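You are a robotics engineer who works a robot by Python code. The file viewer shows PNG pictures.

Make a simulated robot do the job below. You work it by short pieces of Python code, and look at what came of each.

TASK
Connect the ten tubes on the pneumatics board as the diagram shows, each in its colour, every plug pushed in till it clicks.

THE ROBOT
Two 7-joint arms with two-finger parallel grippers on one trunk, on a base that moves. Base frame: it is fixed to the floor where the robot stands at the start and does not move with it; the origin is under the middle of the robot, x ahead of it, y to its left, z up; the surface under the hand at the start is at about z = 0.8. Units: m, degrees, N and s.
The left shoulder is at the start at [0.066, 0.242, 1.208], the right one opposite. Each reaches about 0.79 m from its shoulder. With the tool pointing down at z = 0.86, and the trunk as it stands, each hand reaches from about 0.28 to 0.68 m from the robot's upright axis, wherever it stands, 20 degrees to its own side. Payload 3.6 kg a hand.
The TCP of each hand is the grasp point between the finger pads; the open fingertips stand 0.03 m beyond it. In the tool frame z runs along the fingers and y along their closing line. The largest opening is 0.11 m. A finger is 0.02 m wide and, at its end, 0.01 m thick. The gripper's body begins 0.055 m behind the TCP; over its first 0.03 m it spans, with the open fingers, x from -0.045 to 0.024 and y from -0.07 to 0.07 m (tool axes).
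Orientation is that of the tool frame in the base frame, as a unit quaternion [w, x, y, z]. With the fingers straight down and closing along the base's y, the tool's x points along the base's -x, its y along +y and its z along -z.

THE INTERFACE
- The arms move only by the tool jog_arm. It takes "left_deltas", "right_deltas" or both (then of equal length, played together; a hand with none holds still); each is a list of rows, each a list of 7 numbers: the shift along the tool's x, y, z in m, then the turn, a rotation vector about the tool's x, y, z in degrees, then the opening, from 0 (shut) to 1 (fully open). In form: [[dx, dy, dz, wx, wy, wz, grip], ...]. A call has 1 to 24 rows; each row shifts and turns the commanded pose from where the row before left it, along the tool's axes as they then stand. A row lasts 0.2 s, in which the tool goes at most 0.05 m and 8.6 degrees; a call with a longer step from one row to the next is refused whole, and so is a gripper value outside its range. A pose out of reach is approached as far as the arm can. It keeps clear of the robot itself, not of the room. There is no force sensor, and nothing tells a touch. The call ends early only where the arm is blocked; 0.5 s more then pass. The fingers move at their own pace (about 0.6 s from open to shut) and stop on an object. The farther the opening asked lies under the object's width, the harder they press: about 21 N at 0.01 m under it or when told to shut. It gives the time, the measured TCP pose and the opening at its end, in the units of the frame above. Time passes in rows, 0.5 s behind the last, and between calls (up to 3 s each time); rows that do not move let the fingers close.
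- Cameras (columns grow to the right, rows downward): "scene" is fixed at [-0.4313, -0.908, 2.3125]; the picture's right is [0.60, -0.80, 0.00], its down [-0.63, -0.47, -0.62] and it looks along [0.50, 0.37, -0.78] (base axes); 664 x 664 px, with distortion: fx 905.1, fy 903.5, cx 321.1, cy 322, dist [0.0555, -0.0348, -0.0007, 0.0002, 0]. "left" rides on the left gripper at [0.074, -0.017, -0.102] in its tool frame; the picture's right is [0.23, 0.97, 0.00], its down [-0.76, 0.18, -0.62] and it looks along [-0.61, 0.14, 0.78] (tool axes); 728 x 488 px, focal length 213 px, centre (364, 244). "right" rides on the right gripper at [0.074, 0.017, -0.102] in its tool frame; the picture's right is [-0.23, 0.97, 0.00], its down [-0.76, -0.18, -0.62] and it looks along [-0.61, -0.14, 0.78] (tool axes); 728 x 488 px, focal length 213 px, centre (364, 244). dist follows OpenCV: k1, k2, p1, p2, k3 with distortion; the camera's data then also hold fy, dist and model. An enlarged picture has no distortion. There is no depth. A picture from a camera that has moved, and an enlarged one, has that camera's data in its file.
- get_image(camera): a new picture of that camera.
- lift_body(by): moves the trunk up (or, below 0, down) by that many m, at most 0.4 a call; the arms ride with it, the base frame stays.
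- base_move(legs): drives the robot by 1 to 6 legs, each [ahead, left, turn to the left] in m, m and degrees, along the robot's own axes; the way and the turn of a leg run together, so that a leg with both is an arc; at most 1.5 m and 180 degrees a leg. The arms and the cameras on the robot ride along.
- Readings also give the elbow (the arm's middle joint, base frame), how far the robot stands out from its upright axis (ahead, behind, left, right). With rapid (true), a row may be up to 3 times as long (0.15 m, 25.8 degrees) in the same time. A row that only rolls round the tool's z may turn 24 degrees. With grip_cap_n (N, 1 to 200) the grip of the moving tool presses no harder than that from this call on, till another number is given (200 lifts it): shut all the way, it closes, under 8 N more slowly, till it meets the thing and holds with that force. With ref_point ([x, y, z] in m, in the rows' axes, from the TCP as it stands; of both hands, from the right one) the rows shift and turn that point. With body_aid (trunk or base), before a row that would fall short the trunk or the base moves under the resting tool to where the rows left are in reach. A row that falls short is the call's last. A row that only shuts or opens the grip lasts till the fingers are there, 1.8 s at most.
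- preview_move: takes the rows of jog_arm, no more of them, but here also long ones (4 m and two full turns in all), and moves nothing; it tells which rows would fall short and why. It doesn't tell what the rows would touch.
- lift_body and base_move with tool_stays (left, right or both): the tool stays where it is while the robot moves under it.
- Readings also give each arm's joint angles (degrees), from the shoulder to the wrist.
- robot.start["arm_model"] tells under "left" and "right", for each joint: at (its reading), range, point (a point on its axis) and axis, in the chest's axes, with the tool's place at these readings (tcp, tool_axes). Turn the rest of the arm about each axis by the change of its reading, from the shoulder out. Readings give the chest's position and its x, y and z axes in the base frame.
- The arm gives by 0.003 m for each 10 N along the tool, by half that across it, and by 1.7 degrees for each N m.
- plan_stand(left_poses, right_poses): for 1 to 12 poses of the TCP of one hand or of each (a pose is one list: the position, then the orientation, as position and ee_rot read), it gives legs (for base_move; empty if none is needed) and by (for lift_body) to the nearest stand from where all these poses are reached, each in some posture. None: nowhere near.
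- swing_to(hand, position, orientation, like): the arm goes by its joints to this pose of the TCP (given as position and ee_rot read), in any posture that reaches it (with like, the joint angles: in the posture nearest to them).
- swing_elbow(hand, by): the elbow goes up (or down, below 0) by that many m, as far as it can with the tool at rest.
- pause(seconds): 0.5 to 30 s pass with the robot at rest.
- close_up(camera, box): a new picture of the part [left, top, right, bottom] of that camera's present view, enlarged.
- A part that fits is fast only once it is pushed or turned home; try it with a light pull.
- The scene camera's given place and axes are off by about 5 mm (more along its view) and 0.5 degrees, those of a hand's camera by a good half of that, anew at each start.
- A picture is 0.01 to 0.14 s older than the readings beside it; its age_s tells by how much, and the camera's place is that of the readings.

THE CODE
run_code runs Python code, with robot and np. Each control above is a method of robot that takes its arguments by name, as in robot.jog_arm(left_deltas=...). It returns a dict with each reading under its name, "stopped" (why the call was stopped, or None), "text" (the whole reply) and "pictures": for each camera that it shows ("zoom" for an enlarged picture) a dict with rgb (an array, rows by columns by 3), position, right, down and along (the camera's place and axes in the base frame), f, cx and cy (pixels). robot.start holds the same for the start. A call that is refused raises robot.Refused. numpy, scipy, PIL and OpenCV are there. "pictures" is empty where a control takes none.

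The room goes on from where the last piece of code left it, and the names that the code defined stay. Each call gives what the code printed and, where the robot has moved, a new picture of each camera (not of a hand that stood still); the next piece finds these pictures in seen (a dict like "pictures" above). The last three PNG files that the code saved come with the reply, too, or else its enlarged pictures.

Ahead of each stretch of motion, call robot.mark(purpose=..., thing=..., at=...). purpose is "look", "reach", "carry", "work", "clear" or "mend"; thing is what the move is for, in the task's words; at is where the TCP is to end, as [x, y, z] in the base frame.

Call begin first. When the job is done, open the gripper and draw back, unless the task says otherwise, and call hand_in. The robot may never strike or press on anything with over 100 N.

Request:
begin()

```text
The code runs in /workdir/runs/start0.
time_s: 0.0
left_position: [0.3468, -0.0306, 1.2255]
left_ee_rot: [0.0, 0.0, 1.0, 0.0]
left_width: 0.1101
left_joint angles: [137.4, 8.1, -93.7, 96.5, 163.6, -106.9, 120.5]
left_elbow: [0.3044, 0.2568, 1.4054]
right_position: [0.3428, -0.3729, 1.1178]
right_ee_rot: [-0.001, -0.001, 1.0, 0.001]
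right_width: 0.1101
right_joint angles: [76.5, 81.4, -46.1, 126.8, 158.2, -143.0, 102.6]
right_elbow: [0.1355, -0.5476, 1.202]
trunk travel left (down, up): [-0.323, 0.44]
robot x, y, heading: [0.0018, -0.0016, -0.2]
stands out: [0.406, 0.27, 0.312, 0.617]
chest position: [0.0463, -0.0006, 1.2105]
chest axes: [[0.9918, 0.0, -0.1278], [0.0, 1.0, 0.0002], [0.1278, -0.0002, 0.9918]]
at 0 s; pictures: scene, right, left
```

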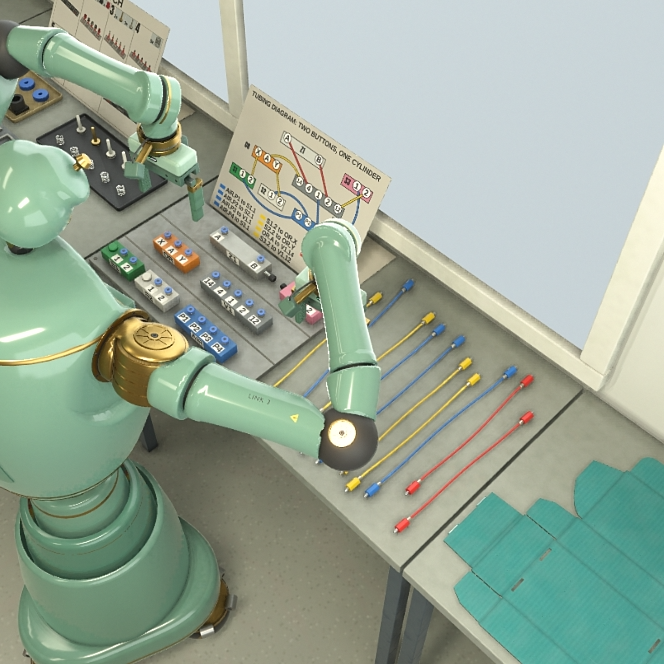

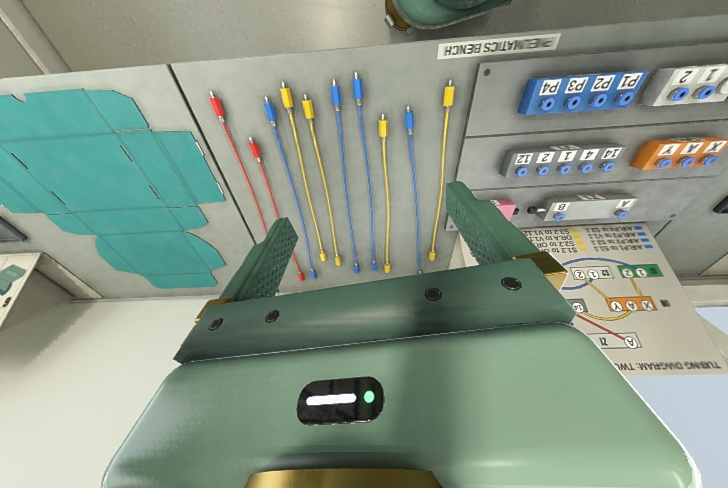

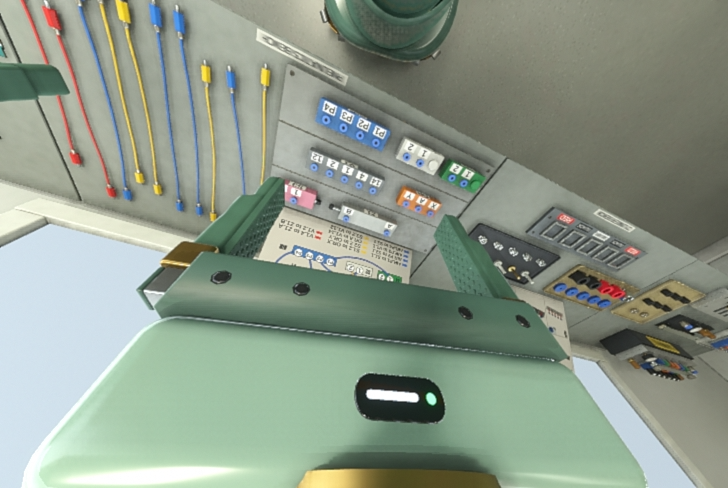

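```python
from PIL import Image
import cv2, json
def sv(p,name,rot=0,scale=1):
    im=Image.fromarray(np.asarray(p['rgb']).astype('uint8'))
    if rot: im=im.rotate(rot,expand=True)
    if scale!=1: im=im.resize((int(im.width*scale),int(im.height*scale)),Image.LANCZOS)
    im.save(name)
print(robot.start.keys())
print({k:v for k,v in robot.start.items() if k not in('pictures','text')})
for k,p in robot.start['pictures'].items(): print(k,{a:b for a,b in p.items() if a!='rgb'})
z1=robot.close_up(camera='scene',box=[200,80,400,280]); print(z1['text'])
sv(z1['pictures']['zoom'],'z1.png')
z2=robot.close_up(camera='scene',box=[80,180,330,430])
sv(z2['pictures']['zoom'],'z2.png')
z3=robot.close_up(camera='right',box=[510,200,728,390])
sv(z3['pictures']['zoom'],'z3.png',180)
print({a:b for a,b in z3['pictures']['zoom'].items() if a!='rgb'})
```

```text
dict_keys(['stopped', 'text', 'time_s', 'left_position', 'left_ee_rot', 'left_width', 'left_joint angles', 'left_elbow', 'right_position', 'right_ee_rot', 'right_width', 'right_joint angles', 'right_elbow', 'trunk travel left (down, up)', 'robot x, y, heading', 'stands out', 'chest position', 'chest axes', 'pictures', 'arm_model'])
{'stopped': None, 'time_s': 0.0, 'left_position': [0.3468, -0.0306, 1.2255], 'left_ee_rot': [0.0, 0.0, 1.0, 0.0], 'left_width': 0.1101, 'left_joint angles': [137.4, 8.1, -93.7, 96.5, 163.6, -106.9, 120.5], 'left_elbow': [0.3044, 0.2568, 1.4054], 'right_position': [0.3428, -0.3729, 1.1178], 'right_ee_rot': [-0.001, -0.001, 1.0, 0.001], 'right_width': 0.1101, 'right_joint angles': [76.5, 81.4, -46.1, 126.8, 158.2, -143.0, 102.6], 'right_elbow': [0.1355, -0.5476, 1.202], 'trunk travel left (down, up)': [-0.323, 0.44], 'robot x, y, heading': [0.0018, -0.0016, -0.2], 'stands out': [0.406, 0.27, 0.312, 0.617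], 'chest position': [0.0463, -0.0006, 1.2105], 'chest axes': [[0.9918, 0.0, -0.1278], [0.0, 1.0, 0.0002], [0.1278, -0.0002, 0.9918]], 'arm_model': {'left': {'at': [137.36, 8.05, -93.71, 96.51, 163.64, -106.91, 120.48], 'range': [[-66.0, 170.0], [-23.0, 147.0], [-147.0, 147.0], [2.0, 144.0], [-164.0, 164.0], [-164.0, 164.0], [-172.0, 172.0]], 'point': [[0.0195, 0.1739, 0.0002], [0.0195, 0.242, 0.0002], [0.0822, 0.2551, 0.0684], [0.2328, 0.2569, 0.2292], [0.2587, 0.1657, 0.2483], [0.2715, -0.0296, 0.2437], [0.2785, -0.0296, 0.1891]], 'axis': [[0.0, -1.0, 0.0002], [-0.7359, 0.0002, 0.6771], [-0.6704, -0.1402, -0.7286], [0.7282, 0.0639, -0.6824], [-0.0652, 0.9976, 0.0237], [-0.8041, 0.4393, 0.4007], [-0.1277, 0.0002, 0.9918]], 'slides': [False, False, False, False, False, False, False], 'tcp': [0.2957, -0.0297, 0.0552], 'tool_axes': [[-0.9918, 0.0, -0.1277], [0.0, 1.0, -0.0002], [0.1277, -0.0002, -0.9918]]}, 'right': {'at': [76.54, 81.41, -46.11, 126.82, 158.24, -143.01, 102.65], 'range': [[-66.0, 170.0], [-23.0, 147.0], [-147.0, 147.0], [2.0, 144.0], [-164.0, 164.0], [-164.0, 164.0], [-172.0, 172.0]], 'point': [[0.0194, -0.1734, 0.0002], [0.0194, -0.2415, 0.0003], [0.033, -0.334, -0.003], [0.0897, -0.5468, 0.0043], [0.163, -0.5055, 0.0519], [0.2799, -0.3726, 0.1357], [0.2868, -0.3726, 0.0811]], 'axis': [[0.0, -1.0, 0.0002], [-0.2323, -0.0002, -0.9726], [0.1452, -0.9888, -0.0345], [-0.4993, -0.1033, 0.8602], [0.5968, 0.6788, 0.428], [0.9017, 0.1892, -0.3887], [0.1271, -0.0002, -0.9919]], 'slides': [False, False, False, False, False, False, False], 'tcp': [0.304, -0.3726, -0.0528], 'tool_axes': [[-0.9919, 0.0004, -0.1271], [0.0004, 1.0, -0.0001], [0.1271, -0.0002, -0.9919]]}}}
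scene {'position': array([-0.4313, -0.908 ,  2.3125]), 'right': array([ 0.5953, -0.8035,  0.    ]), 'down': array([-0.6291, -0.466 , -0.6221]), 'along': array([ 0.4999,  0.3703, -0.7829]), 'f': 905.1, 'cx': 321.1, 'cy': 322.0, 'fy': 903.5, 'dist': array([ 0.0555, -0.0348, -0.0007,  0.0002,  0.    ]), 'model': 'radial', 'age_s': 0.085}
right {'position': array([ 0.2688, -0.3544,  1.2213]), 'right': array([2.276e-01, 9.738e-01, 4.000e-04]), 'down': array([ 0.7624, -0.1784,  0.6221]), 'along': array([ 0.6058, -0.1413, -0.7829]), 'f': 212.8, 'cx': 364.0, 'cy': 244.0, 'age_s': 0.086}
left {'position': array([ 0.274 , -0.048 ,  1.3294]), 'right': array([-0.2277,  0.9737, -0.001 ]), 'down': array([0.7605, 0.1784, 0.6244]), 'along': array([ 0.6082,  0.1415, -0.7811]), 'f': 212.8, 'cx': 364.0, 'cy': 244.0, 'age_s': 0.088}
3.32 times; it has an f, cx and cy of its own
{'position': array([ 0.2688, -0.3544,  1.2213]), 'right': array([2.276e-01, 9.738e-01, 4.000e-04]), 'down': array([ 0.7624, -0.1784,  0.6221]), 'along': array([ 0.6058, -0.1413, -0.7829]), 'f': 546.6, 'cx': -206.9, 'cy': 113.0, 'age_s': 0.086}
at 0 s; pictures: z1.png, z2.png, z3.png
```

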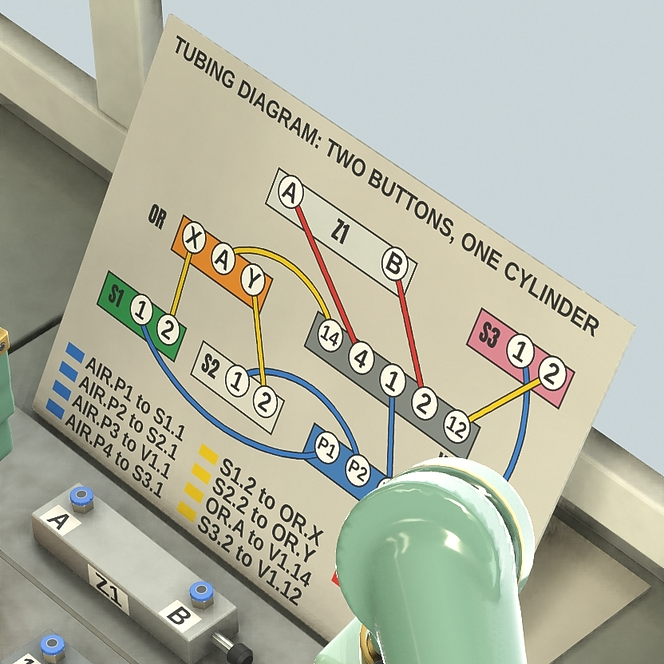

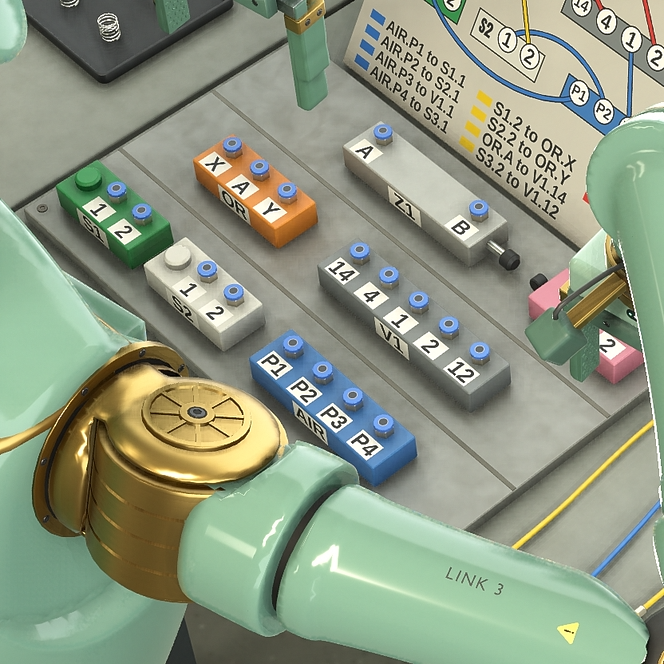

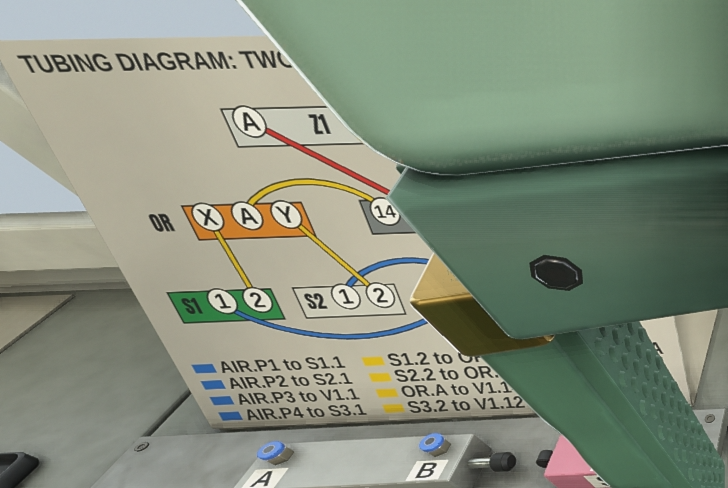

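```python
z1=robot.close_up(camera='left',box=[250,170,430,290])
sv(z1['pictures']['zoom'],'z1.png',180)
z2=robot.close_up(camera='scene',box=[380,340,560,520])
sv(z2['pictures']['zoom'],'z2.png')
z3=robot.close_up(camera='right',box=[190,60,490,300])
sv(z3['pictures']['zoom'],'z3.png',180)
```

```text
at 0 s; pictures: z1.png, z2.png, z3.png
```

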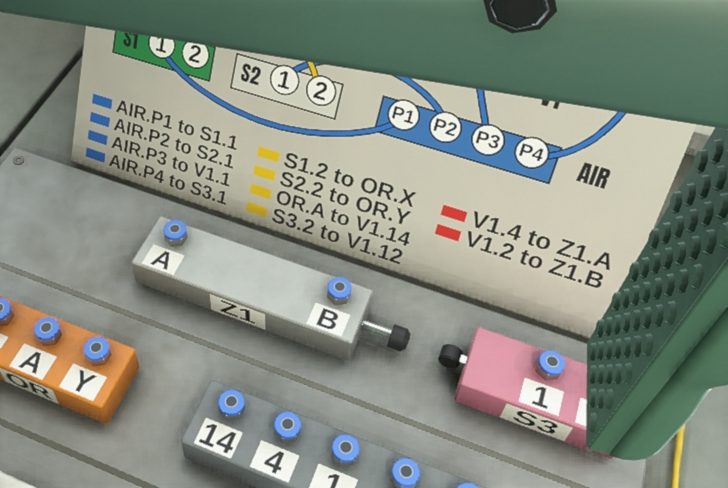

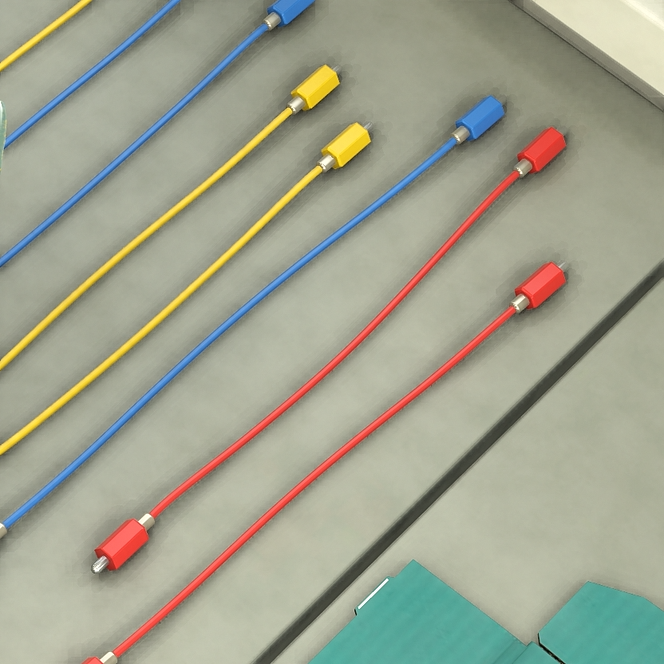

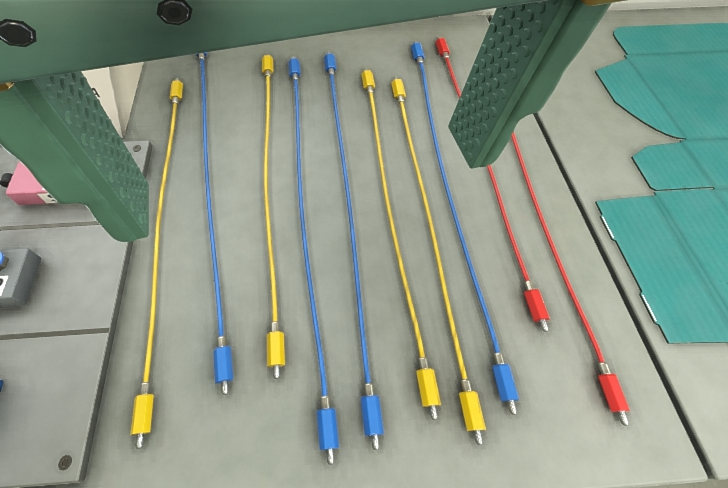

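```python
def cu(cam,box):
    return robot.close_up(camera=cam,box=box)['pictures']['zoom']
A=cu('scene',[385,460,440,545]); sv(A,'z1.png')
B=cu('right',[370,70,470,150]); sv(B,'z2.png')
C=cu('right',[490,60,728,230]); sv(C,'z3.png')
for p in (A,B,C): print(p['rgb'].shape,p['f'],p['cx'],p['cy'])
```

```text
(664, 664, 3) 7098.6 -383.1 -1082.7
(488, 728, 3) 1298.2 22.4 1061.4
(488, 728, 3) 610.9 -316.9 528.2
at 0 s; pictures: z1.png, z2.png, z3.png
```

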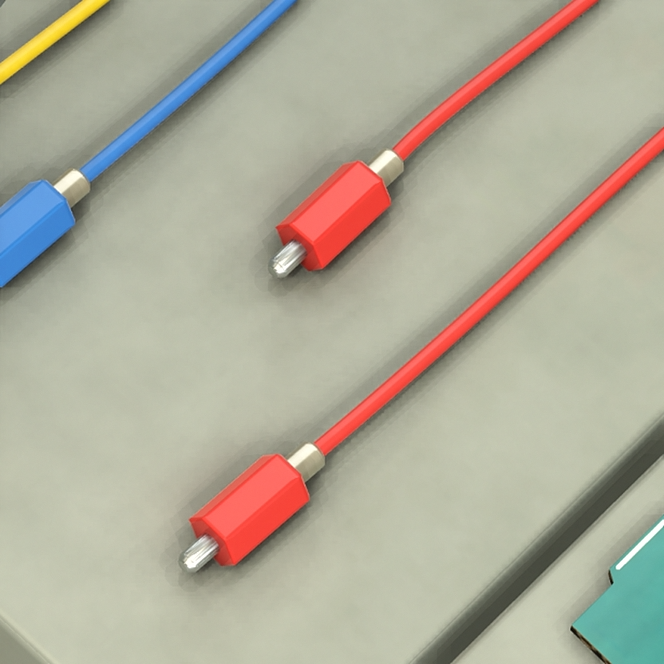

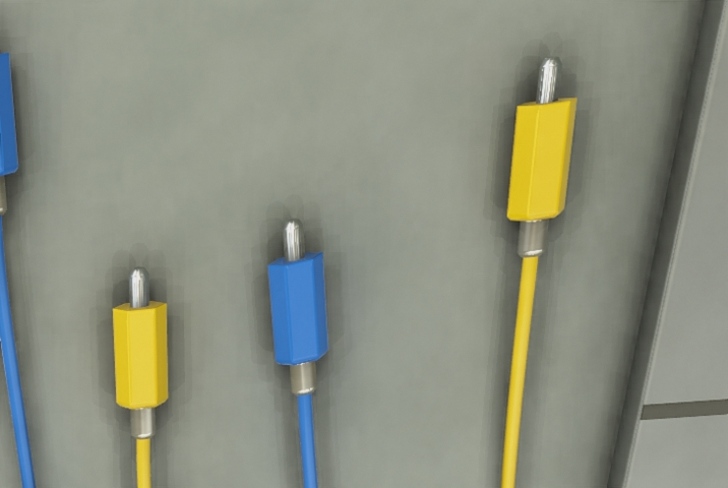

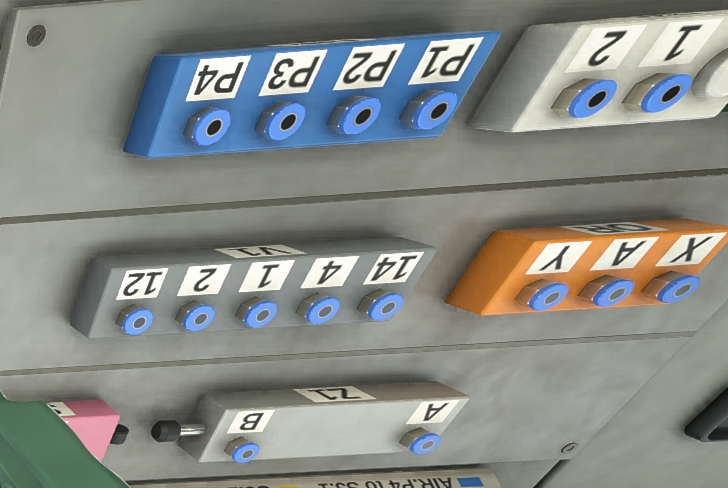

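```python
from scipy.spatial.transform import Rotation as Rot
from scipy import ndimage as ndi
from scipy.optimize import least_squares
def ray(p,u,v):
    f=p['f']; fy=p.get('fy',f)
    x=(u-p['cx'])/f; y=(v-p['cy'])/fy
    if 'dist' in p and p['dist'] is not None:
        K=np.array([[f,0,p['cx']],[0,fy,p['cy']],[0,0,1.]])
        x,y=cv2.undistortPoints(np.array([[[u,v]]],float),K,np.array(p['dist'],float))[0,0]
    d=np.array(p['along'])+x*np.array(p['right'])+y*np.array(p['down'])
    return np.array(p['position'],float),d/np.linalg.norm(d)
def proj(p,X):
    X=np.asarray(X,float); d=X-np.array(p['position'])
    z=d@np.array(p['along']); x=d@np.array(p['right'])/z; y=d@np.array(p['down'])/z
    if 'dist' in p and p['dist'] is not None:
        k1,k2,p1,p2,k3=p['dist']; r2=x*x+y*y; s=1+k1*r2+k2*r2*r2+k3*r2**3
        x,y=x*s+2*p1*x*y+p2*(r2+2*x*x), y*s+p1*(r2+2*y*y)+2*p2*x*y
    return np.stack([p['cx']+p['f']*x,p['cy']+p.get('fy',p['f'])*y],-1)
def onz(p,u,v,z):
    o,d=ray(p,u,v); return o+d*(z-o[2])/d[2]
def tri(rays):
    A=np.zeros((3,3));b=np.zeros(3)
    for o,d in rays:
        M=np.eye(3)-np.outer(d,d);A+=M;b+=M@o
    X=np.linalg.solve(A,b)
    return X,[np.linalg.norm((np.eye(3)-np.outer(d,d))@(X-o)) for o,d in rays]
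S0=robot.start['pictures']
np.set_printoptions(precision=4,suppress=True,linewidth=150)
ZS=cu('scene',[90,200,320,380]); ZL=cu('left',[270,80,500,235]); ZR=cu('right',[490,70,728,230])
sv(ZS,'z1.png');sv(ZL,'z2.png');sv(ZR,'z3.png')
def rings(p):
    im=np.asarray(p['rgb']).astype('uint8')
    hsv=cv2.cvtColor(im,cv2.COLOR_RGB2HSV).astype(int)
    return hsv
for p,pts in ((ZR,[(200,112),(222,108),(160,100)]),):
    print([ (p['rgb'][v,u],rings(p)[v,u]) for u,v in pts])
```

```text
[(array([ 76, 125, 179], dtype=uint8), array([106, 147, 179])), (array([ 60,  96, 144], dtype=uint8), array([107, 149, 144])), (array([ 76,  89, 102], dtype=uint8), array([105,  65, 102]))]
at 0 s; pictures: z1.png, z2.png, z3.png
```

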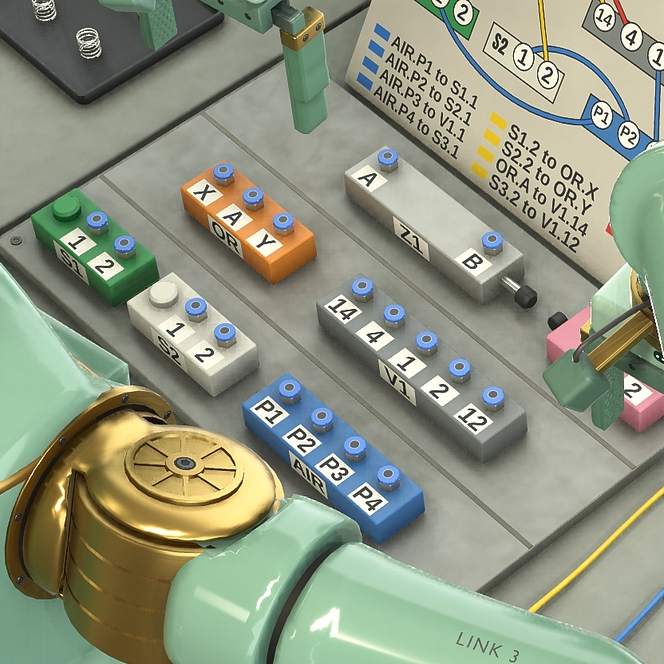

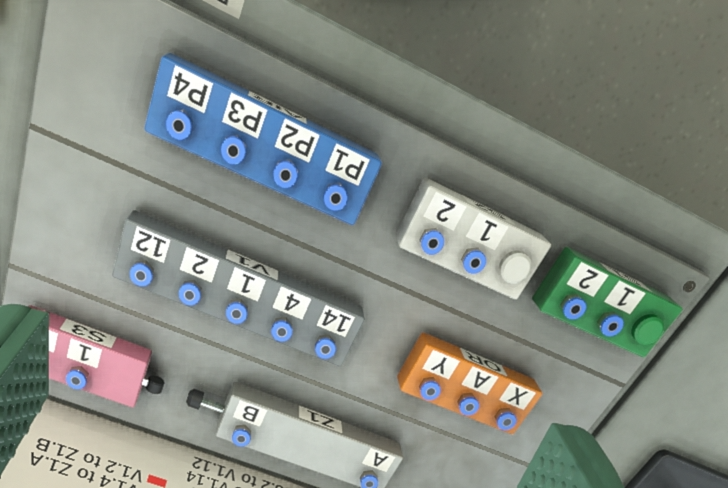

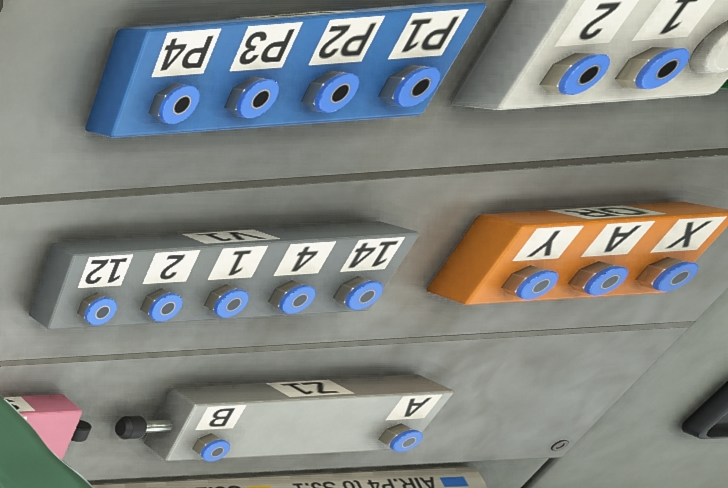

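```python
names=['P1','P2','P3','P4','S1.1','S1.2','S2.1','S2.2','X','ORA','Y','V14','V4','V1','V2','V12','ZA','ZB','S3.1','S3.2']
pS={'P1':(289,387),'P2':(322,417),'P3':(355,445),'P4':(388,474),'S1.1':(97,219),'S1.2':(125,243),'S2.1':(196,305),'S2.2':(225,331),'X':(224,171),'ORA':(253,195),'Y':(284,220),'V14':(362,286),'V4':(394,312),'V1':(427,340),'V2':(460,367),'V12':(493,395),'ZA':(388,157),'ZB':(492,239)}
pL={'P1':(335,198),'P2':(285,174),'P3':(233,150),'P4':(178,125),'S1.1':(612,326),'S1.2':(575,308),'S2.1':(475,262),'S2.2':(433,242),'X':(507,420),'ORA':(469,406),'Y':(430,391),'V14':(324,349),'V4':(281,331),'V1':(236,313),'V2':(189,294),'V12':(140,274),'ZA':(369,481),'ZB':(241,437),'S3.1':(76,379)}
pR={'P1':(420,87),'P2':(340,93),'P3':(260,98),'P4':(181,104),'S2.1':(667,69),'S2.2':(587,74),'X':(678,276),'ORA':(609,280),'Y':(539,284),'V14':(365,295),'V4':(298,298),'V1':(232,303),'V2':(166,307),'V12':(100,312),'ZA':(406,440),'ZB':(215,450)}
def ringc(p,uv,r=22,dbg=False):
    im=np.asarray(p['rgb']).astype(float)
    u,v=int(round(uv[0])),int(round(uv[1]))
    H,W=im.shape[:2]
    u0,v0=max(u-r,0),max(v-r,0)
    sub=im[v0:v+r+1,u0:u+r+1]
    up=4
    sub=cv2.resize(sub,None,fx=up,fy=up,interpolation=cv2.INTER_CUBIC)
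    R,G,B=sub[...,0],sub[...,1],sub[...,2]
    # ring: light violet-ish blue: B-G large
    s=(B-G)
    thr=0.72*np.percentile(s,97)
    m=s>thr
    m=ndi.binary_opening(m,iterations=2)
    lab,n=ndi.label(ndi.binary_fill_holes(ndi.binary_closing(m,iterations=3)))
    l=lab[int((uv[1]-v0+.5)*up),int((uv[0]-u0+.5)*up)]
    if l==0: return None
    mm=(lab==l).astype('uint8')
    c=max(cv2.findContours(mm,cv2.RETR_EXTERNAL,cv2.CHAIN_APPROX_NONE)[0],key=len)
    (x,y),(a,b),t=cv2.fitEllipse(c)
    return np.array([(x+.5)/up-.5+u0,(y+.5)/up-.5+v0]),(a/up,b/up)
obs0={}
for n in names:
    rs=[];o={}
    for k,p,d in (('S',ZS,pS),('L',ZL,pL),('R',ZR,pR)):
        if n in d:
            r=ringc(p,d[n],30)
            if r is None or np.linalg.norm(r[0]-d[n])>3: print('bad',n,k,r); c=np.array(d[n],float)
            else: c=r[0]
            o[k]=c; rs.append(ray(p,*c))
    obs0[n]=o
    if len(rs)>1:
        X,e=tri(rs); s=f'{n:5s} {X} {np.array(e)*1000}'
        if 'L' in o and 'R' in o:
            X,e=tri(rs[1:]); s+=f'   LR {X} {np.array(e)*1000}'
        print(s)
```

```text
bad P1 R (array([416.8896,  86.9237]), (28.608003616333008, 53.86449432373047))
P1    [0.3732 0.0075 0.8566] [14.2627  7.8596  7.2648]   LR [0.3772 0.0001 0.8597] [1.1624 1.1624]
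bad P2 R (array([337.0088,  92.7678]), (29.090686798095703, 51.80915832519531))
P2    [ 0.3671 -0.0282  0.8575] [13.9398  7.2142  7.4704]   LR [ 0.3713 -0.0347  0.8596] [1.2408 1.2408]
P3    [ 0.3611 -0.0638  0.8572] [13.6779  6.6171  7.6494]   LR [ 0.3656 -0.0696  0.8578] [1.1711 1.1711]
P4    [ 0.355  -0.0993  0.8579] [13.3509  6.0627  7.7908]   LR [ 0.3597 -0.1046  0.8577] [1.2237 1.2237]
S1.1  [0.4077 0.234  0.8551] [13.1322 13.1322]
S1.2  [0.3986 0.195  0.8639] [12.7928 12.7928]
bad S2.1 R (array([662.4014,  68.2402]), (25.689144134521484, 58.875431060791016))
S2.1  [0.392  0.1158 0.8535] [14.8815  9.8805  6.6508]   LR [0.3943 0.1036 0.8615] [1.1564 1.1564]
bad S2.2 R (array([583.8892,  74.1065]), (26.148880004882812, 56.890018463134766))
S2.2  [0.386  0.0816 0.854 ] [14.6484  9.2219  6.6669]   LR [0.3889 0.0713 0.86  ] [1.0313 1.0313]
X     [0.5051 0.1905 0.8547] [15.9328 10.1481  6.827 ]   LR [0.5058 0.1773 0.8611] [0.8902 0.8902]
bad ORA R (array([605.947 , 280.3299]), (19.980480194091797, 44.89696502685547))
ORA   [0.4973 0.153  0.8578] [15.5304  9.1989  7.1068]   LR [0.4994 0.1424 0.8619] [0.8468 0.8468]
Y     [0.4914 0.1172 0.8578] [15.3677  8.3947  7.5988]   LR [0.4945 0.1086 0.8598] [0.9351 0.9351]
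V14   [0.4747 0.0254 0.8609] [14.3613  6.3522  8.4044]   LR [0.48   0.0202 0.8588] [0.9935 0.9935]
V4    [ 0.4684 -0.0101  0.8617] [13.7893  5.6041  8.5405]   LR [ 0.4742 -0.0146  0.8585] [1.021 1.021]
V1    [ 0.4622 -0.0454  0.8624] [13.2651  4.9827  8.6188]   LR [ 0.4684 -0.0494  0.8582] [1.0427 1.0427]
V2    [ 0.456  -0.0806  0.8629] [12.7214  4.4238  8.6416]   LR [ 0.4625 -0.0843  0.858 ] [1.0746 1.0746]
V12   [ 0.45   -0.1156  0.8633] [12.1053  3.9555  8.5184]   LR [ 0.4566 -0.1193  0.8579] [1.11 1.11]
bad ZA L None
ZA    [0.5826 0.0917 0.8652] [14.6321  5.6735  9.3598]   LR [0.5891 0.0875 0.8606] [1.5324 1.5324]
ZB    [ 0.5618 -0.0254  0.8677] [12.4481  3.5411  9.4015]   LR [ 0.571  -0.0276  0.8593] [0.8683 0.8683]
at 0 s; pictures: none, as the robot has not moved
```

```python
A=cu('scene',[100,70,260,230]); sv(A,'z1.png')
B=cu('scene',[265,210,395,340]); sv(B,'z2.png')
C=cu('left',[0,0,300,235]); sv(C,'z3.png')
GA,GB,TL=A,B,C
```

```text
at 0 s; pictures: z1.png, z2.png, z3.png
```

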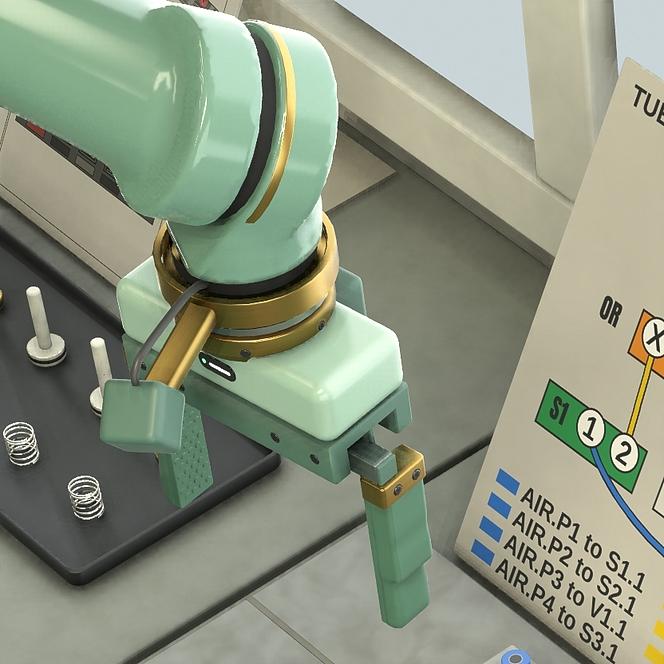

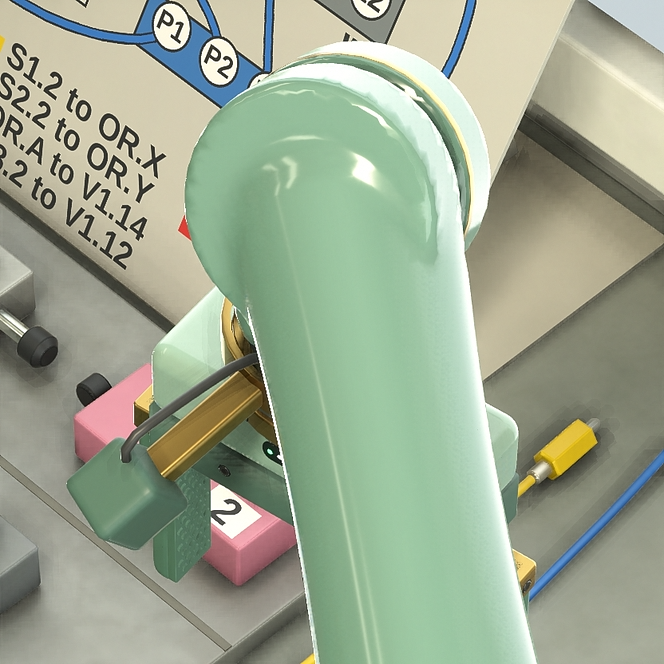

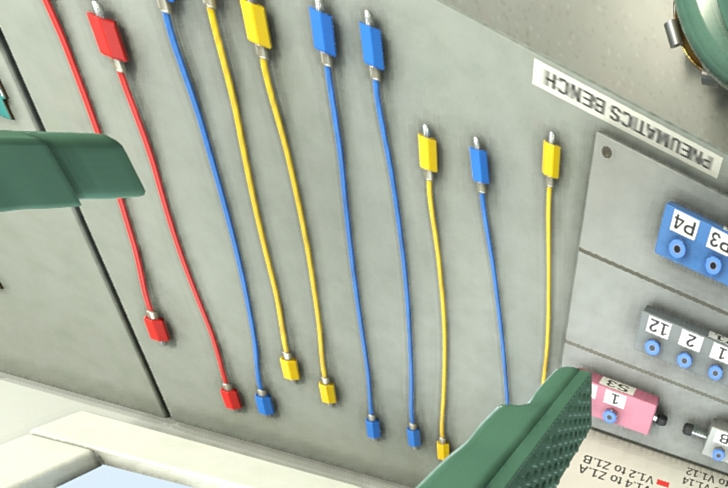

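```python
def colmask(p,col):
    im=np.asarray(p['rgb']).astype('uint8')
    hsv=cv2.cvtColor(im,cv2.COLOR_RGB2HSV).astype(int)
    h,s,v=hsv[...,0],hsv[...,1],hsv[...,2]
    if col=='y': return (h>=20)&(h<=32)&(s>150)&(v>120)
    if col=='b': return (h>=98)&(h<=116)&(s>120)&(v>70)
    if col=='r': return ((h<=6)|(h>=172))&(s>130)&(v>90)
def blobs(p,rad):
    out=[]
    k=cv2.getStructuringElement(cv2.MORPH_ELLIPSE,(rad,rad))
    for col in 'ybr':
        m=cv2.morphologyEx(colmask(p,col).astype('uint8'),cv2.MORPH_OPEN,k)
        n,lab,st,cen=cv2.connectedComponentsWithStats(m)
        for i in range(1,n):
            if st[i,4]>rad*rad*1.5: out.append((col,cen[i],st[i,4]))
    return out
TRn=cu('right',[195,60,470,175]); TRf=cu('right',[285,235,450,290])
TSf=cu('scene',[360,265,545,450]); TSn=cu('scene',[260,380,440,560])
for nm,p,r in (('Rn',TRn,13),('Rf',TRf,13),('L',TL,11),('Sf',TSf,13),('Sn',TSn,13)):
    print(nm)
    L=[(col,onz(p,*c,0.807),a,c) for col,c,a in blobs(p,r)]
    for col,X,a,c in sorted(L,key=lambda t:-t[1][1]): print('  ',col,X,a,c)
sv(TRf,'z1.png'); sv(TSf,'z2.png'); sv(TSn,'z3.png')
```

```text
Rn
   y [ 0.3256 -0.2284  0.807 ] 1164 [671.1624 187.5696]
   b [ 0.3458 -0.2934  0.807 ] 963 [566.7487 252.6293]
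   y [ 0.347  -0.3383  0.807 ] 878 [498.2369 272.4339]
   b [ 0.2832 -0.3679  0.807 ] 1228 [430.605  168.0073]
   b [ 0.2839 -0.404   0.807 ] 1148 [373.   186.25]
   y [ 0.2915 -0.4541  0.807 ] 1033 [300.1675 222.8132]
   y [ 0.2687 -0.4816  0.807 ] 1129 [243.279  191.8494]
   b [ 0.2801 -0.5167  0.807 ] 1015 [199.8946 228.7064]
   r [ 0.3283 -0.5737  0.807 ] 774 [159.3553 329.4793]
   r [ 0.2537 -0.5984  0.807 ] 1101 [ 58.7965 215.2652]
Rf
   y [ 0.6685 -0.266   0.807 ] 783 [648.318  215.3282]
   y [ 0.6882 -0.3868  0.807 ] 666 [451.1967 271.497 ]
   b [ 0.6752 -0.421   0.807 ] 619 [393.1519 265.9435]
   b [ 0.6737 -0.4699  0.807 ] 594 [315.771  277.0421]
   y [ 0.6317 -0.5098  0.807 ] 633 [234.3949 239.7583]
   y [ 0.6076 -0.5426  0.807 ] 689 [169.0769 219.9869]
   b [ 0.6676 -0.5924  0.807 ] 545 [127.6092 301.3761]
   r [ 0.6668 -0.6293  0.807 ] 634 [ 73.2208 309.6136]
L
   b [ 0.3755 -0.0611  0.807 ] 258 [722.4341 269.3643]
   b [ 0.3686 -0.091   0.807 ] 744 [695.4099 254.8078]
   b [ 0.3637 -0.1228  0.807 ] 333 [665.1471 241.3814]
   y [ 0.3221 -0.2327  0.807 ] 464 [551.3707 160.0625]
   b [ 0.3415 -0.2982  0.807 ] 489 [479.8016 165.4826]
   y [ 0.3431 -0.3431  0.807 ] 487 [428.4045 153.6119]
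   b [ 0.2787 -0.3728  0.807 ] 778 [372.1632  45.8586]
   b [ 0.2792 -0.4095  0.807 ] 829 [323.0772  32.0543]
   y [ 0.2861 -0.4603  0.807 ] 841 [256.2533  23.3496]
   y [ 0.6258 -0.5185  0.807 ] 215 [328.0558 393.2326]
   y [ 0.6012 -0.5515  0.807 ] 248 [290.5121 368.7863]
   r [ 0.3228 -0.582   0.807 ] 995 [108.4482  37.6824]
   b [ 0.6622 -0.6033  0.807 ] 232 [264.7672 405.0474]
   r [ 0.6626 -0.6411  0.807 ] 249 [231.1847 399.0562]
   r [ 0.5842 -0.6811  0.807 ] 372 [157.5699 329.5269]
Sf
   y [ 0.6563 -0.2518  0.807 ] 784 [ 60.5242 116.3342]
   b [ 0.729  -0.2878  0.807 ] 741 [176.1282  70.1039]
   y [ 0.6766 -0.3736  0.807 ] 833 [248.8379 188.6891]
   b [ 0.6628 -0.4079  0.807 ] 850 [285.7118 230.3671]
   b [ 0.6613 -0.4574  0.807 ] 859 [356.688  271.8242]
   y [ 0.6195 -0.4982  0.807 ] 931 [380.1686 352.4286]
   y [ 0.5956 -0.532   0.807 ] 973 [409.9897 408.9681]
   b [ 0.6557 -0.582   0.807 ] 933 [540.3505 382.1286]
   r [ 0.6569 -0.6196  0.807 ] 1027 [600.0458 413.0983]
   r [ 0.5788 -0.661   0.807 ] 1104 [598.413  544.6042]
Sn
   y [ 0.2567 -0.4727  0.807 ] 1315 [344.0487 383.2046]
   b [ 0.2683 -0.5084  0.807 ] 1328 [415.4721 404.4262]
   r [ 0.3169 -0.5659  0.807 ] 1412 [564.6211 395.6806]
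   r [ 0.2417 -0.5914  0.807 ] 1518 [524.7194 534.448 ]
at 0 s; pictures: z1.png, z2.png, z3.png
```

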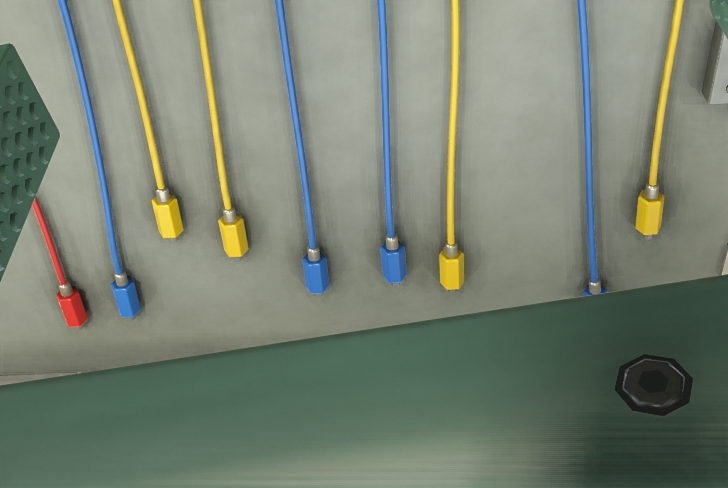

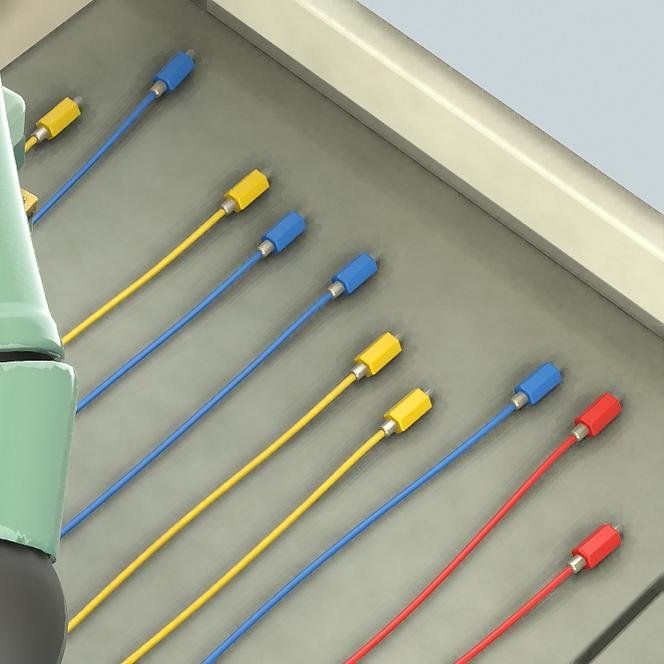

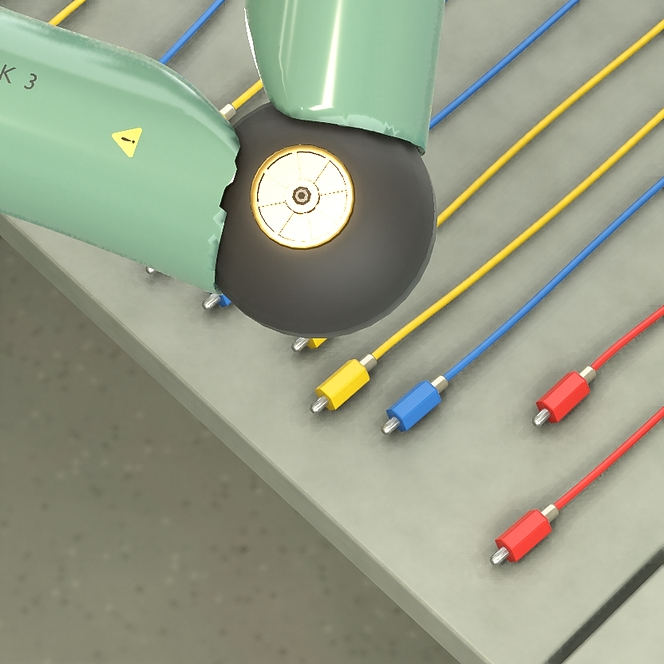

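```python
def adj(p,dr,dt):
    q=dict(p); R=Rot.from_rotvec(dr).as_matrix()
    for k in('right','down','along'): q[k]=R@np.array(p[k])
    q['position']=np.array(p['position'])+dt
    return q
# joint fit: ports on one height, plugs on one height
feat=[]
for n in names:
    o=obs0[n]
    if len(o)>1: feat.append((n,'port',[(k,{'S':ZS,'L':ZL,'R':ZR}[k],c) for k,c in o.items()]))
BL={nm:blobs(p,r) for nm,p,r in (('Rn',TRn,13),('Rf',TRf,13),('L',TL,11),('Sf',TSf,13),('Sn',TSn,13))}
PP={'Rn':TRn,'Rf':TRf,'L':TL,'Sf':TSf,'Sn':TSn}
near0=[(0.3256,-0.2284),(0.3458,-0.2934),(0.347,-0.3383),(0.2832,-0.3679),(0.2839,-0.404),(0.2915,-0.4541),(0.2687,-0.4816),(0.2801,-0.5167),(0.3283,-0.5737),(0.2537,-0.5984)]
far0=[(0.6685,-0.266),(0.741,-0.302),(0.6882,-0.3868),(0.6752,-0.421),(0.6737,-0.4699),(0.6317,-0.5098),(0.6076,-0.5426),(0.6676,-0.5924),(0.6668,-0.6293),(0.589,-0.67)]
cols='ybybbyybrr'
for e,L in (('n',near0),('f',far0)):
  for i,xy in enumerate(L):
    ob=[]
    for nm in BL:
        for col,c,a in BL[nm]:
            if col==cols[i] and np.linalg.norm(onz(PP[nm],*c,0.807)[:2]-xy)<0.021: ob.append((nm[0],PP[nm],c))
    if len(ob)>1: feat.append((e+str(i),'plug',ob))
X0=np.array([tri([ray(p,*c) for k,p,c in ob])[0][:2] for n,t,ob in feat])
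def res(x):
    cal={k:(x[6*i:6*i+3],x[6*i+3:6*i+6]) for i,k in enumerate('SLR')}
    r=[]
    for j,(n,t,ob) in enumerate(feat):
        X=np.r_[x[20+2*j:22+2*j],x[18] if t=='port' else x[19]]
        for k,p,c in ob: r+=list((proj(adj(p,*cal[k]),X)-c)/(0.6 if t=='port' else 1.2))
    for k,s in (('S',1),('L',.6),('R',.6)):
        r+=list(cal[k][0]/np.radians(.4*s))+list(cal[k][1]/(0.004*s))
    return np.array(r)
sol=least_squares(res,np.r_[np.zeros(18),0.858,0.807,X0.ravel()],loss='soft_l1',x_scale=0.001)
x=sol.x; print(np.sqrt(np.mean(sol.fun**2)))
for i,k in enumerate('SLR'): print(k,np.degrees(x[6*i:6*i+3]),x[6*i+3:6*i+6]*1000)
print(x[18:20])
calS=(x[0:3],x[3:6]); F0={n:np.r_[x[20+2*j:22+2*j],x[18] if t=='port' else x[19]] for j,(n,t,ob) in enumerate(feat)}
for n in F0: print(n,F0[n])
cal0={k:(x[6*i:6*i+3],x[6*i+3:6*i+6]) for i,k in enumerate('SLR')}
def q2R(q): return Rot.from_quat([q[1],q[2],q[3],q[0]]).as_matrix()
def R2q(R): q=Rot.from_matrix(R).as_quat(); return [float(q[3]),float(q[0]),float(q[1]),float(q[2])]
def drawbox(im,p,P,R,lo,hi,col):
    import itertools
    C=np.array(list(itertools.product(*zip(lo,hi)))); U=proj(p,C@R.T+P)
    for a in range(8):
        for b in (1,2,4):
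            if not a&b: cv2.line(im,tuple(np.round(U[a]).astype(int).tolist()),tuple(np.round(U[a|b]).astype(int).tolist()),col,1,cv2.LINE_AA)
im=np.ascontiguousarray(GA['rgb']).copy(); pa=adj(GA,*calS); P=np.array(robot.start['left_position']);R=q2R(robot.start['left_ee_rot'])
drawbox(im,pa,P,R,[-.024,-.06,-.11],[.024,.06,-.055],(255,0,0))
drawbox(im,pa,P,R,[-.01,-.065,-.055],[.01,-.055,.03],(0,0,255))
drawbox(im,pa,P,R,[.068,-.035,-.128],[.098,-.005,-.098],(255,0,255))
Image.fromarray(im).save('z1.png')
```

```text
0.626948237137011
S [-0.5098 -0.2595 -0.3837] [0.0911 1.7661 0.306 ]
L [ 0.2602 -0.0355  0.4044] [1.0818 0.5802 0.3904]
R [-0.3771  0.0012  0.0134] [-1.1255 -1.3037 -0.5061]
[0.8469 0.8028]
P1 [0.3799 0.0056 0.8469]
P2 [ 0.374  -0.0302  0.8469]
P3 [ 0.3679 -0.0666  0.8469]
P4 [ 0.362  -0.1023  0.8469]
S1.1 [0.4171 0.2315 0.8469]
S1.2 [0.4116 0.1977 0.8469]
S2.1 [0.3976 0.1128 0.8469]
S2.2 [0.3918 0.0788 0.8469]
X [0.5123 0.1888 0.8469]
ORA [0.5061 0.1539 0.8469]
Y [0.5003 0.1173 0.8469]
V14 [0.4852 0.0261 0.8469]
V4 [ 0.4793 -0.0097  0.8469]
V1 [ 0.4734 -0.0454  0.8469]
V2 [ 0.4674 -0.0811  0.8469]
V12 [ 0.4615 -0.1169  0.8469]
ZA [0.5988 0.0969 0.8469]
ZB [ 0.5794 -0.0221  0.8469]
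n0 [ 0.3251 -0.2313  0.8028]
n1 [ 0.3453 -0.2968  0.8028]
n2 [ 0.3468 -0.3419  0.8028]
n3 [ 0.2823 -0.3719  0.8028]
n4 [ 0.2831 -0.4085  0.8028]
n5 [ 0.2906 -0.4593  0.8028]
n6 [ 0.2679 -0.4875  0.8028]
n7 [ 0.2795 -0.5233  0.8028]
n8 [ 0.3283 -0.5811  0.8028]
n9 [ 0.2527 -0.6063  0.8028]
f0 [ 0.6702 -0.2692  0.8028]
f2 [ 0.6907 -0.391   0.8028]
f3 [ 0.6771 -0.4253  0.8028]
f4 [ 0.6757 -0.4747  0.8028]
f5 [ 0.6334 -0.5153  0.8028]
f6 [ 0.6093 -0.5489  0.8028]
f7 [ 0.6699 -0.5994  0.8028]
f8 [ 0.6706 -0.6372  0.8028]
f9 [ 0.5917 -0.6784  0.8028]
at 0 s; pictures: z1.png
```

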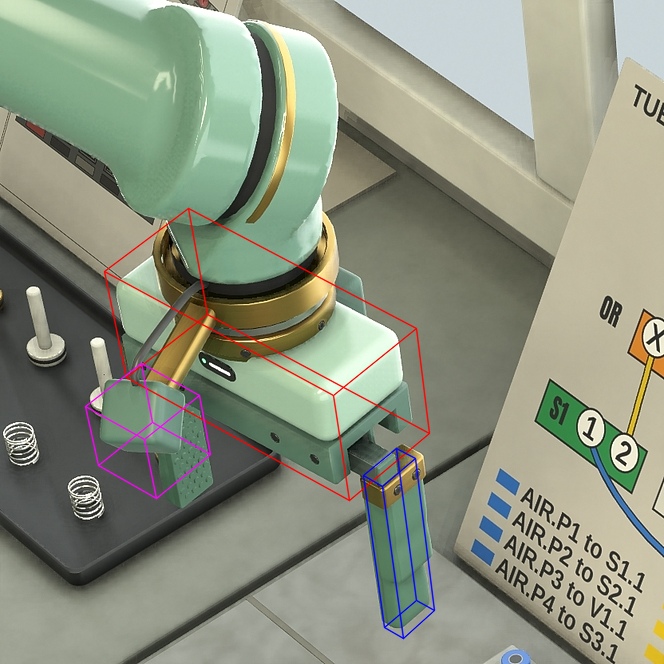

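```python
AM=robot.start['arm_model']
st=robot.start
def chest(r): return np.array(r['chest position']),np.array(r['chest axes']).T
def rod(a,t):
    K=np.array([[0,-a[2],a[1]],[a[2],0,-a[0]],[-a[1],a[0],0]]); return np.eye(3)+np.sin(t)*K+(1-np.cos(t))*K@K
_M={h:dict(at=np.array(m['at']),pt=np.array(m['point']),ax=np.array(m['axis'])/np.linalg.norm(m['axis'],axis=1)[:,None],tcp=np.array(m['tcp']),R=np.array(m['tool_axes']).T,rng=np.array(m['range'])) for h,m in AM.items()}
def fk(h,q,ch):
    m=_M[h]; R=ch[1].copy(); t=ch[0].copy(); pts=[];axs=[]
    for i in range(7):
        pts.append(R@m['pt'][i]+t); axs.append(R@m['ax'][i])
        Ri=rod(m['ax'][i],np.radians(q[i]-m['at'][i]))
        t=t+R@(m['pt'][i]-Ri@m['pt'][i]); R=R@Ri
    return R@m['tcp']+t,R@m['R'],np.array(pts),np.array(axs)
CH=chest(st)
for h in('left','right'):
    P,R,pts,_=fk(h,st[h+'_joint angles'],CH); print(P,st[h+'_position'],pts[3],st[h+'_elbow']);print(R)
print(np.array(st['chest axes']))
```

```text
[ 0.3469 -0.0302  1.2279] [0.3468, -0.0306, 1.2255] [0.3063 0.2565 1.4083] [0.3044, 0.2568, 1.4054]
[[-1.     -0.0011  0.0013]
 [-0.0011  1.     -0.0009]
 [-0.0013 -0.0009 -1.    ]]
[ 0.3412 -0.3733  1.1191] [0.3428, -0.3729, 1.1178] [ 0.1359 -0.5474  1.2031] [0.1355, -0.5476, 1.202]
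[[-1.      0.     -0.0008]
 [ 0.      1.     -0.0001]
 [ 0.0008 -0.     -1.    ]]
[[ 0.9918  0.     -0.1278]
 [ 0.      1.      0.0002]
 [ 0.1278 -0.0002  0.9918]]
at 0 s; pictures: none, as the robot has not moved
```

```python
FA=cu('right',[425,170,545,270]); FB=cu('right',[215,205,335,305]); FC=cu('left',[0,40,100,120])
def cam_tool(p,r,h):
    P=np.array(r[h+'_position']);R=q2R(r[h+'_ee_rot'])
    return R.T@(np.array(p['position'])-P), R.T@np.array([p['right'],p['down'],p['along']]).T
print(cam_tool(S0['right'],st,'right')); print(cam_tool(S0['left'],st,'left'))
P=np.array(st['right_position']);R=q2R(st['right_ee_rot'])
for nm,p in (('z1.png',FA),('z2.png',FB)):
    im=np.ascontiguousarray(p['rgb']).copy()
    drawbox(im,p,P,R,[-.01,-.065,-.01],[.01,-.055,.03],(0,0,255));drawbox(im,p,P,R,[-.01,.055,-.01],[.01,.065,.03],(0,0,255))
    Image.fromarray(im).save(nm)
sv(FC,'z3.png')
```

```text
(array([ 0.0742,  0.0189, -0.1033]), array([[-0.2295, -0.7608, -0.6071],
       [ 0.9733, -0.1787, -0.1441],
       [ 0.0011, -0.624 ,  0.7814]]))
(array([ 0.0728, -0.0174, -0.1039]), array([[ 0.2277, -0.7605, -0.6082],
       [ 0.9737,  0.1784,  0.1415],
       [ 0.001 , -0.6244,  0.7811]]))
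at 0 s; pictures: z1.png, z2.png, z3.png
```

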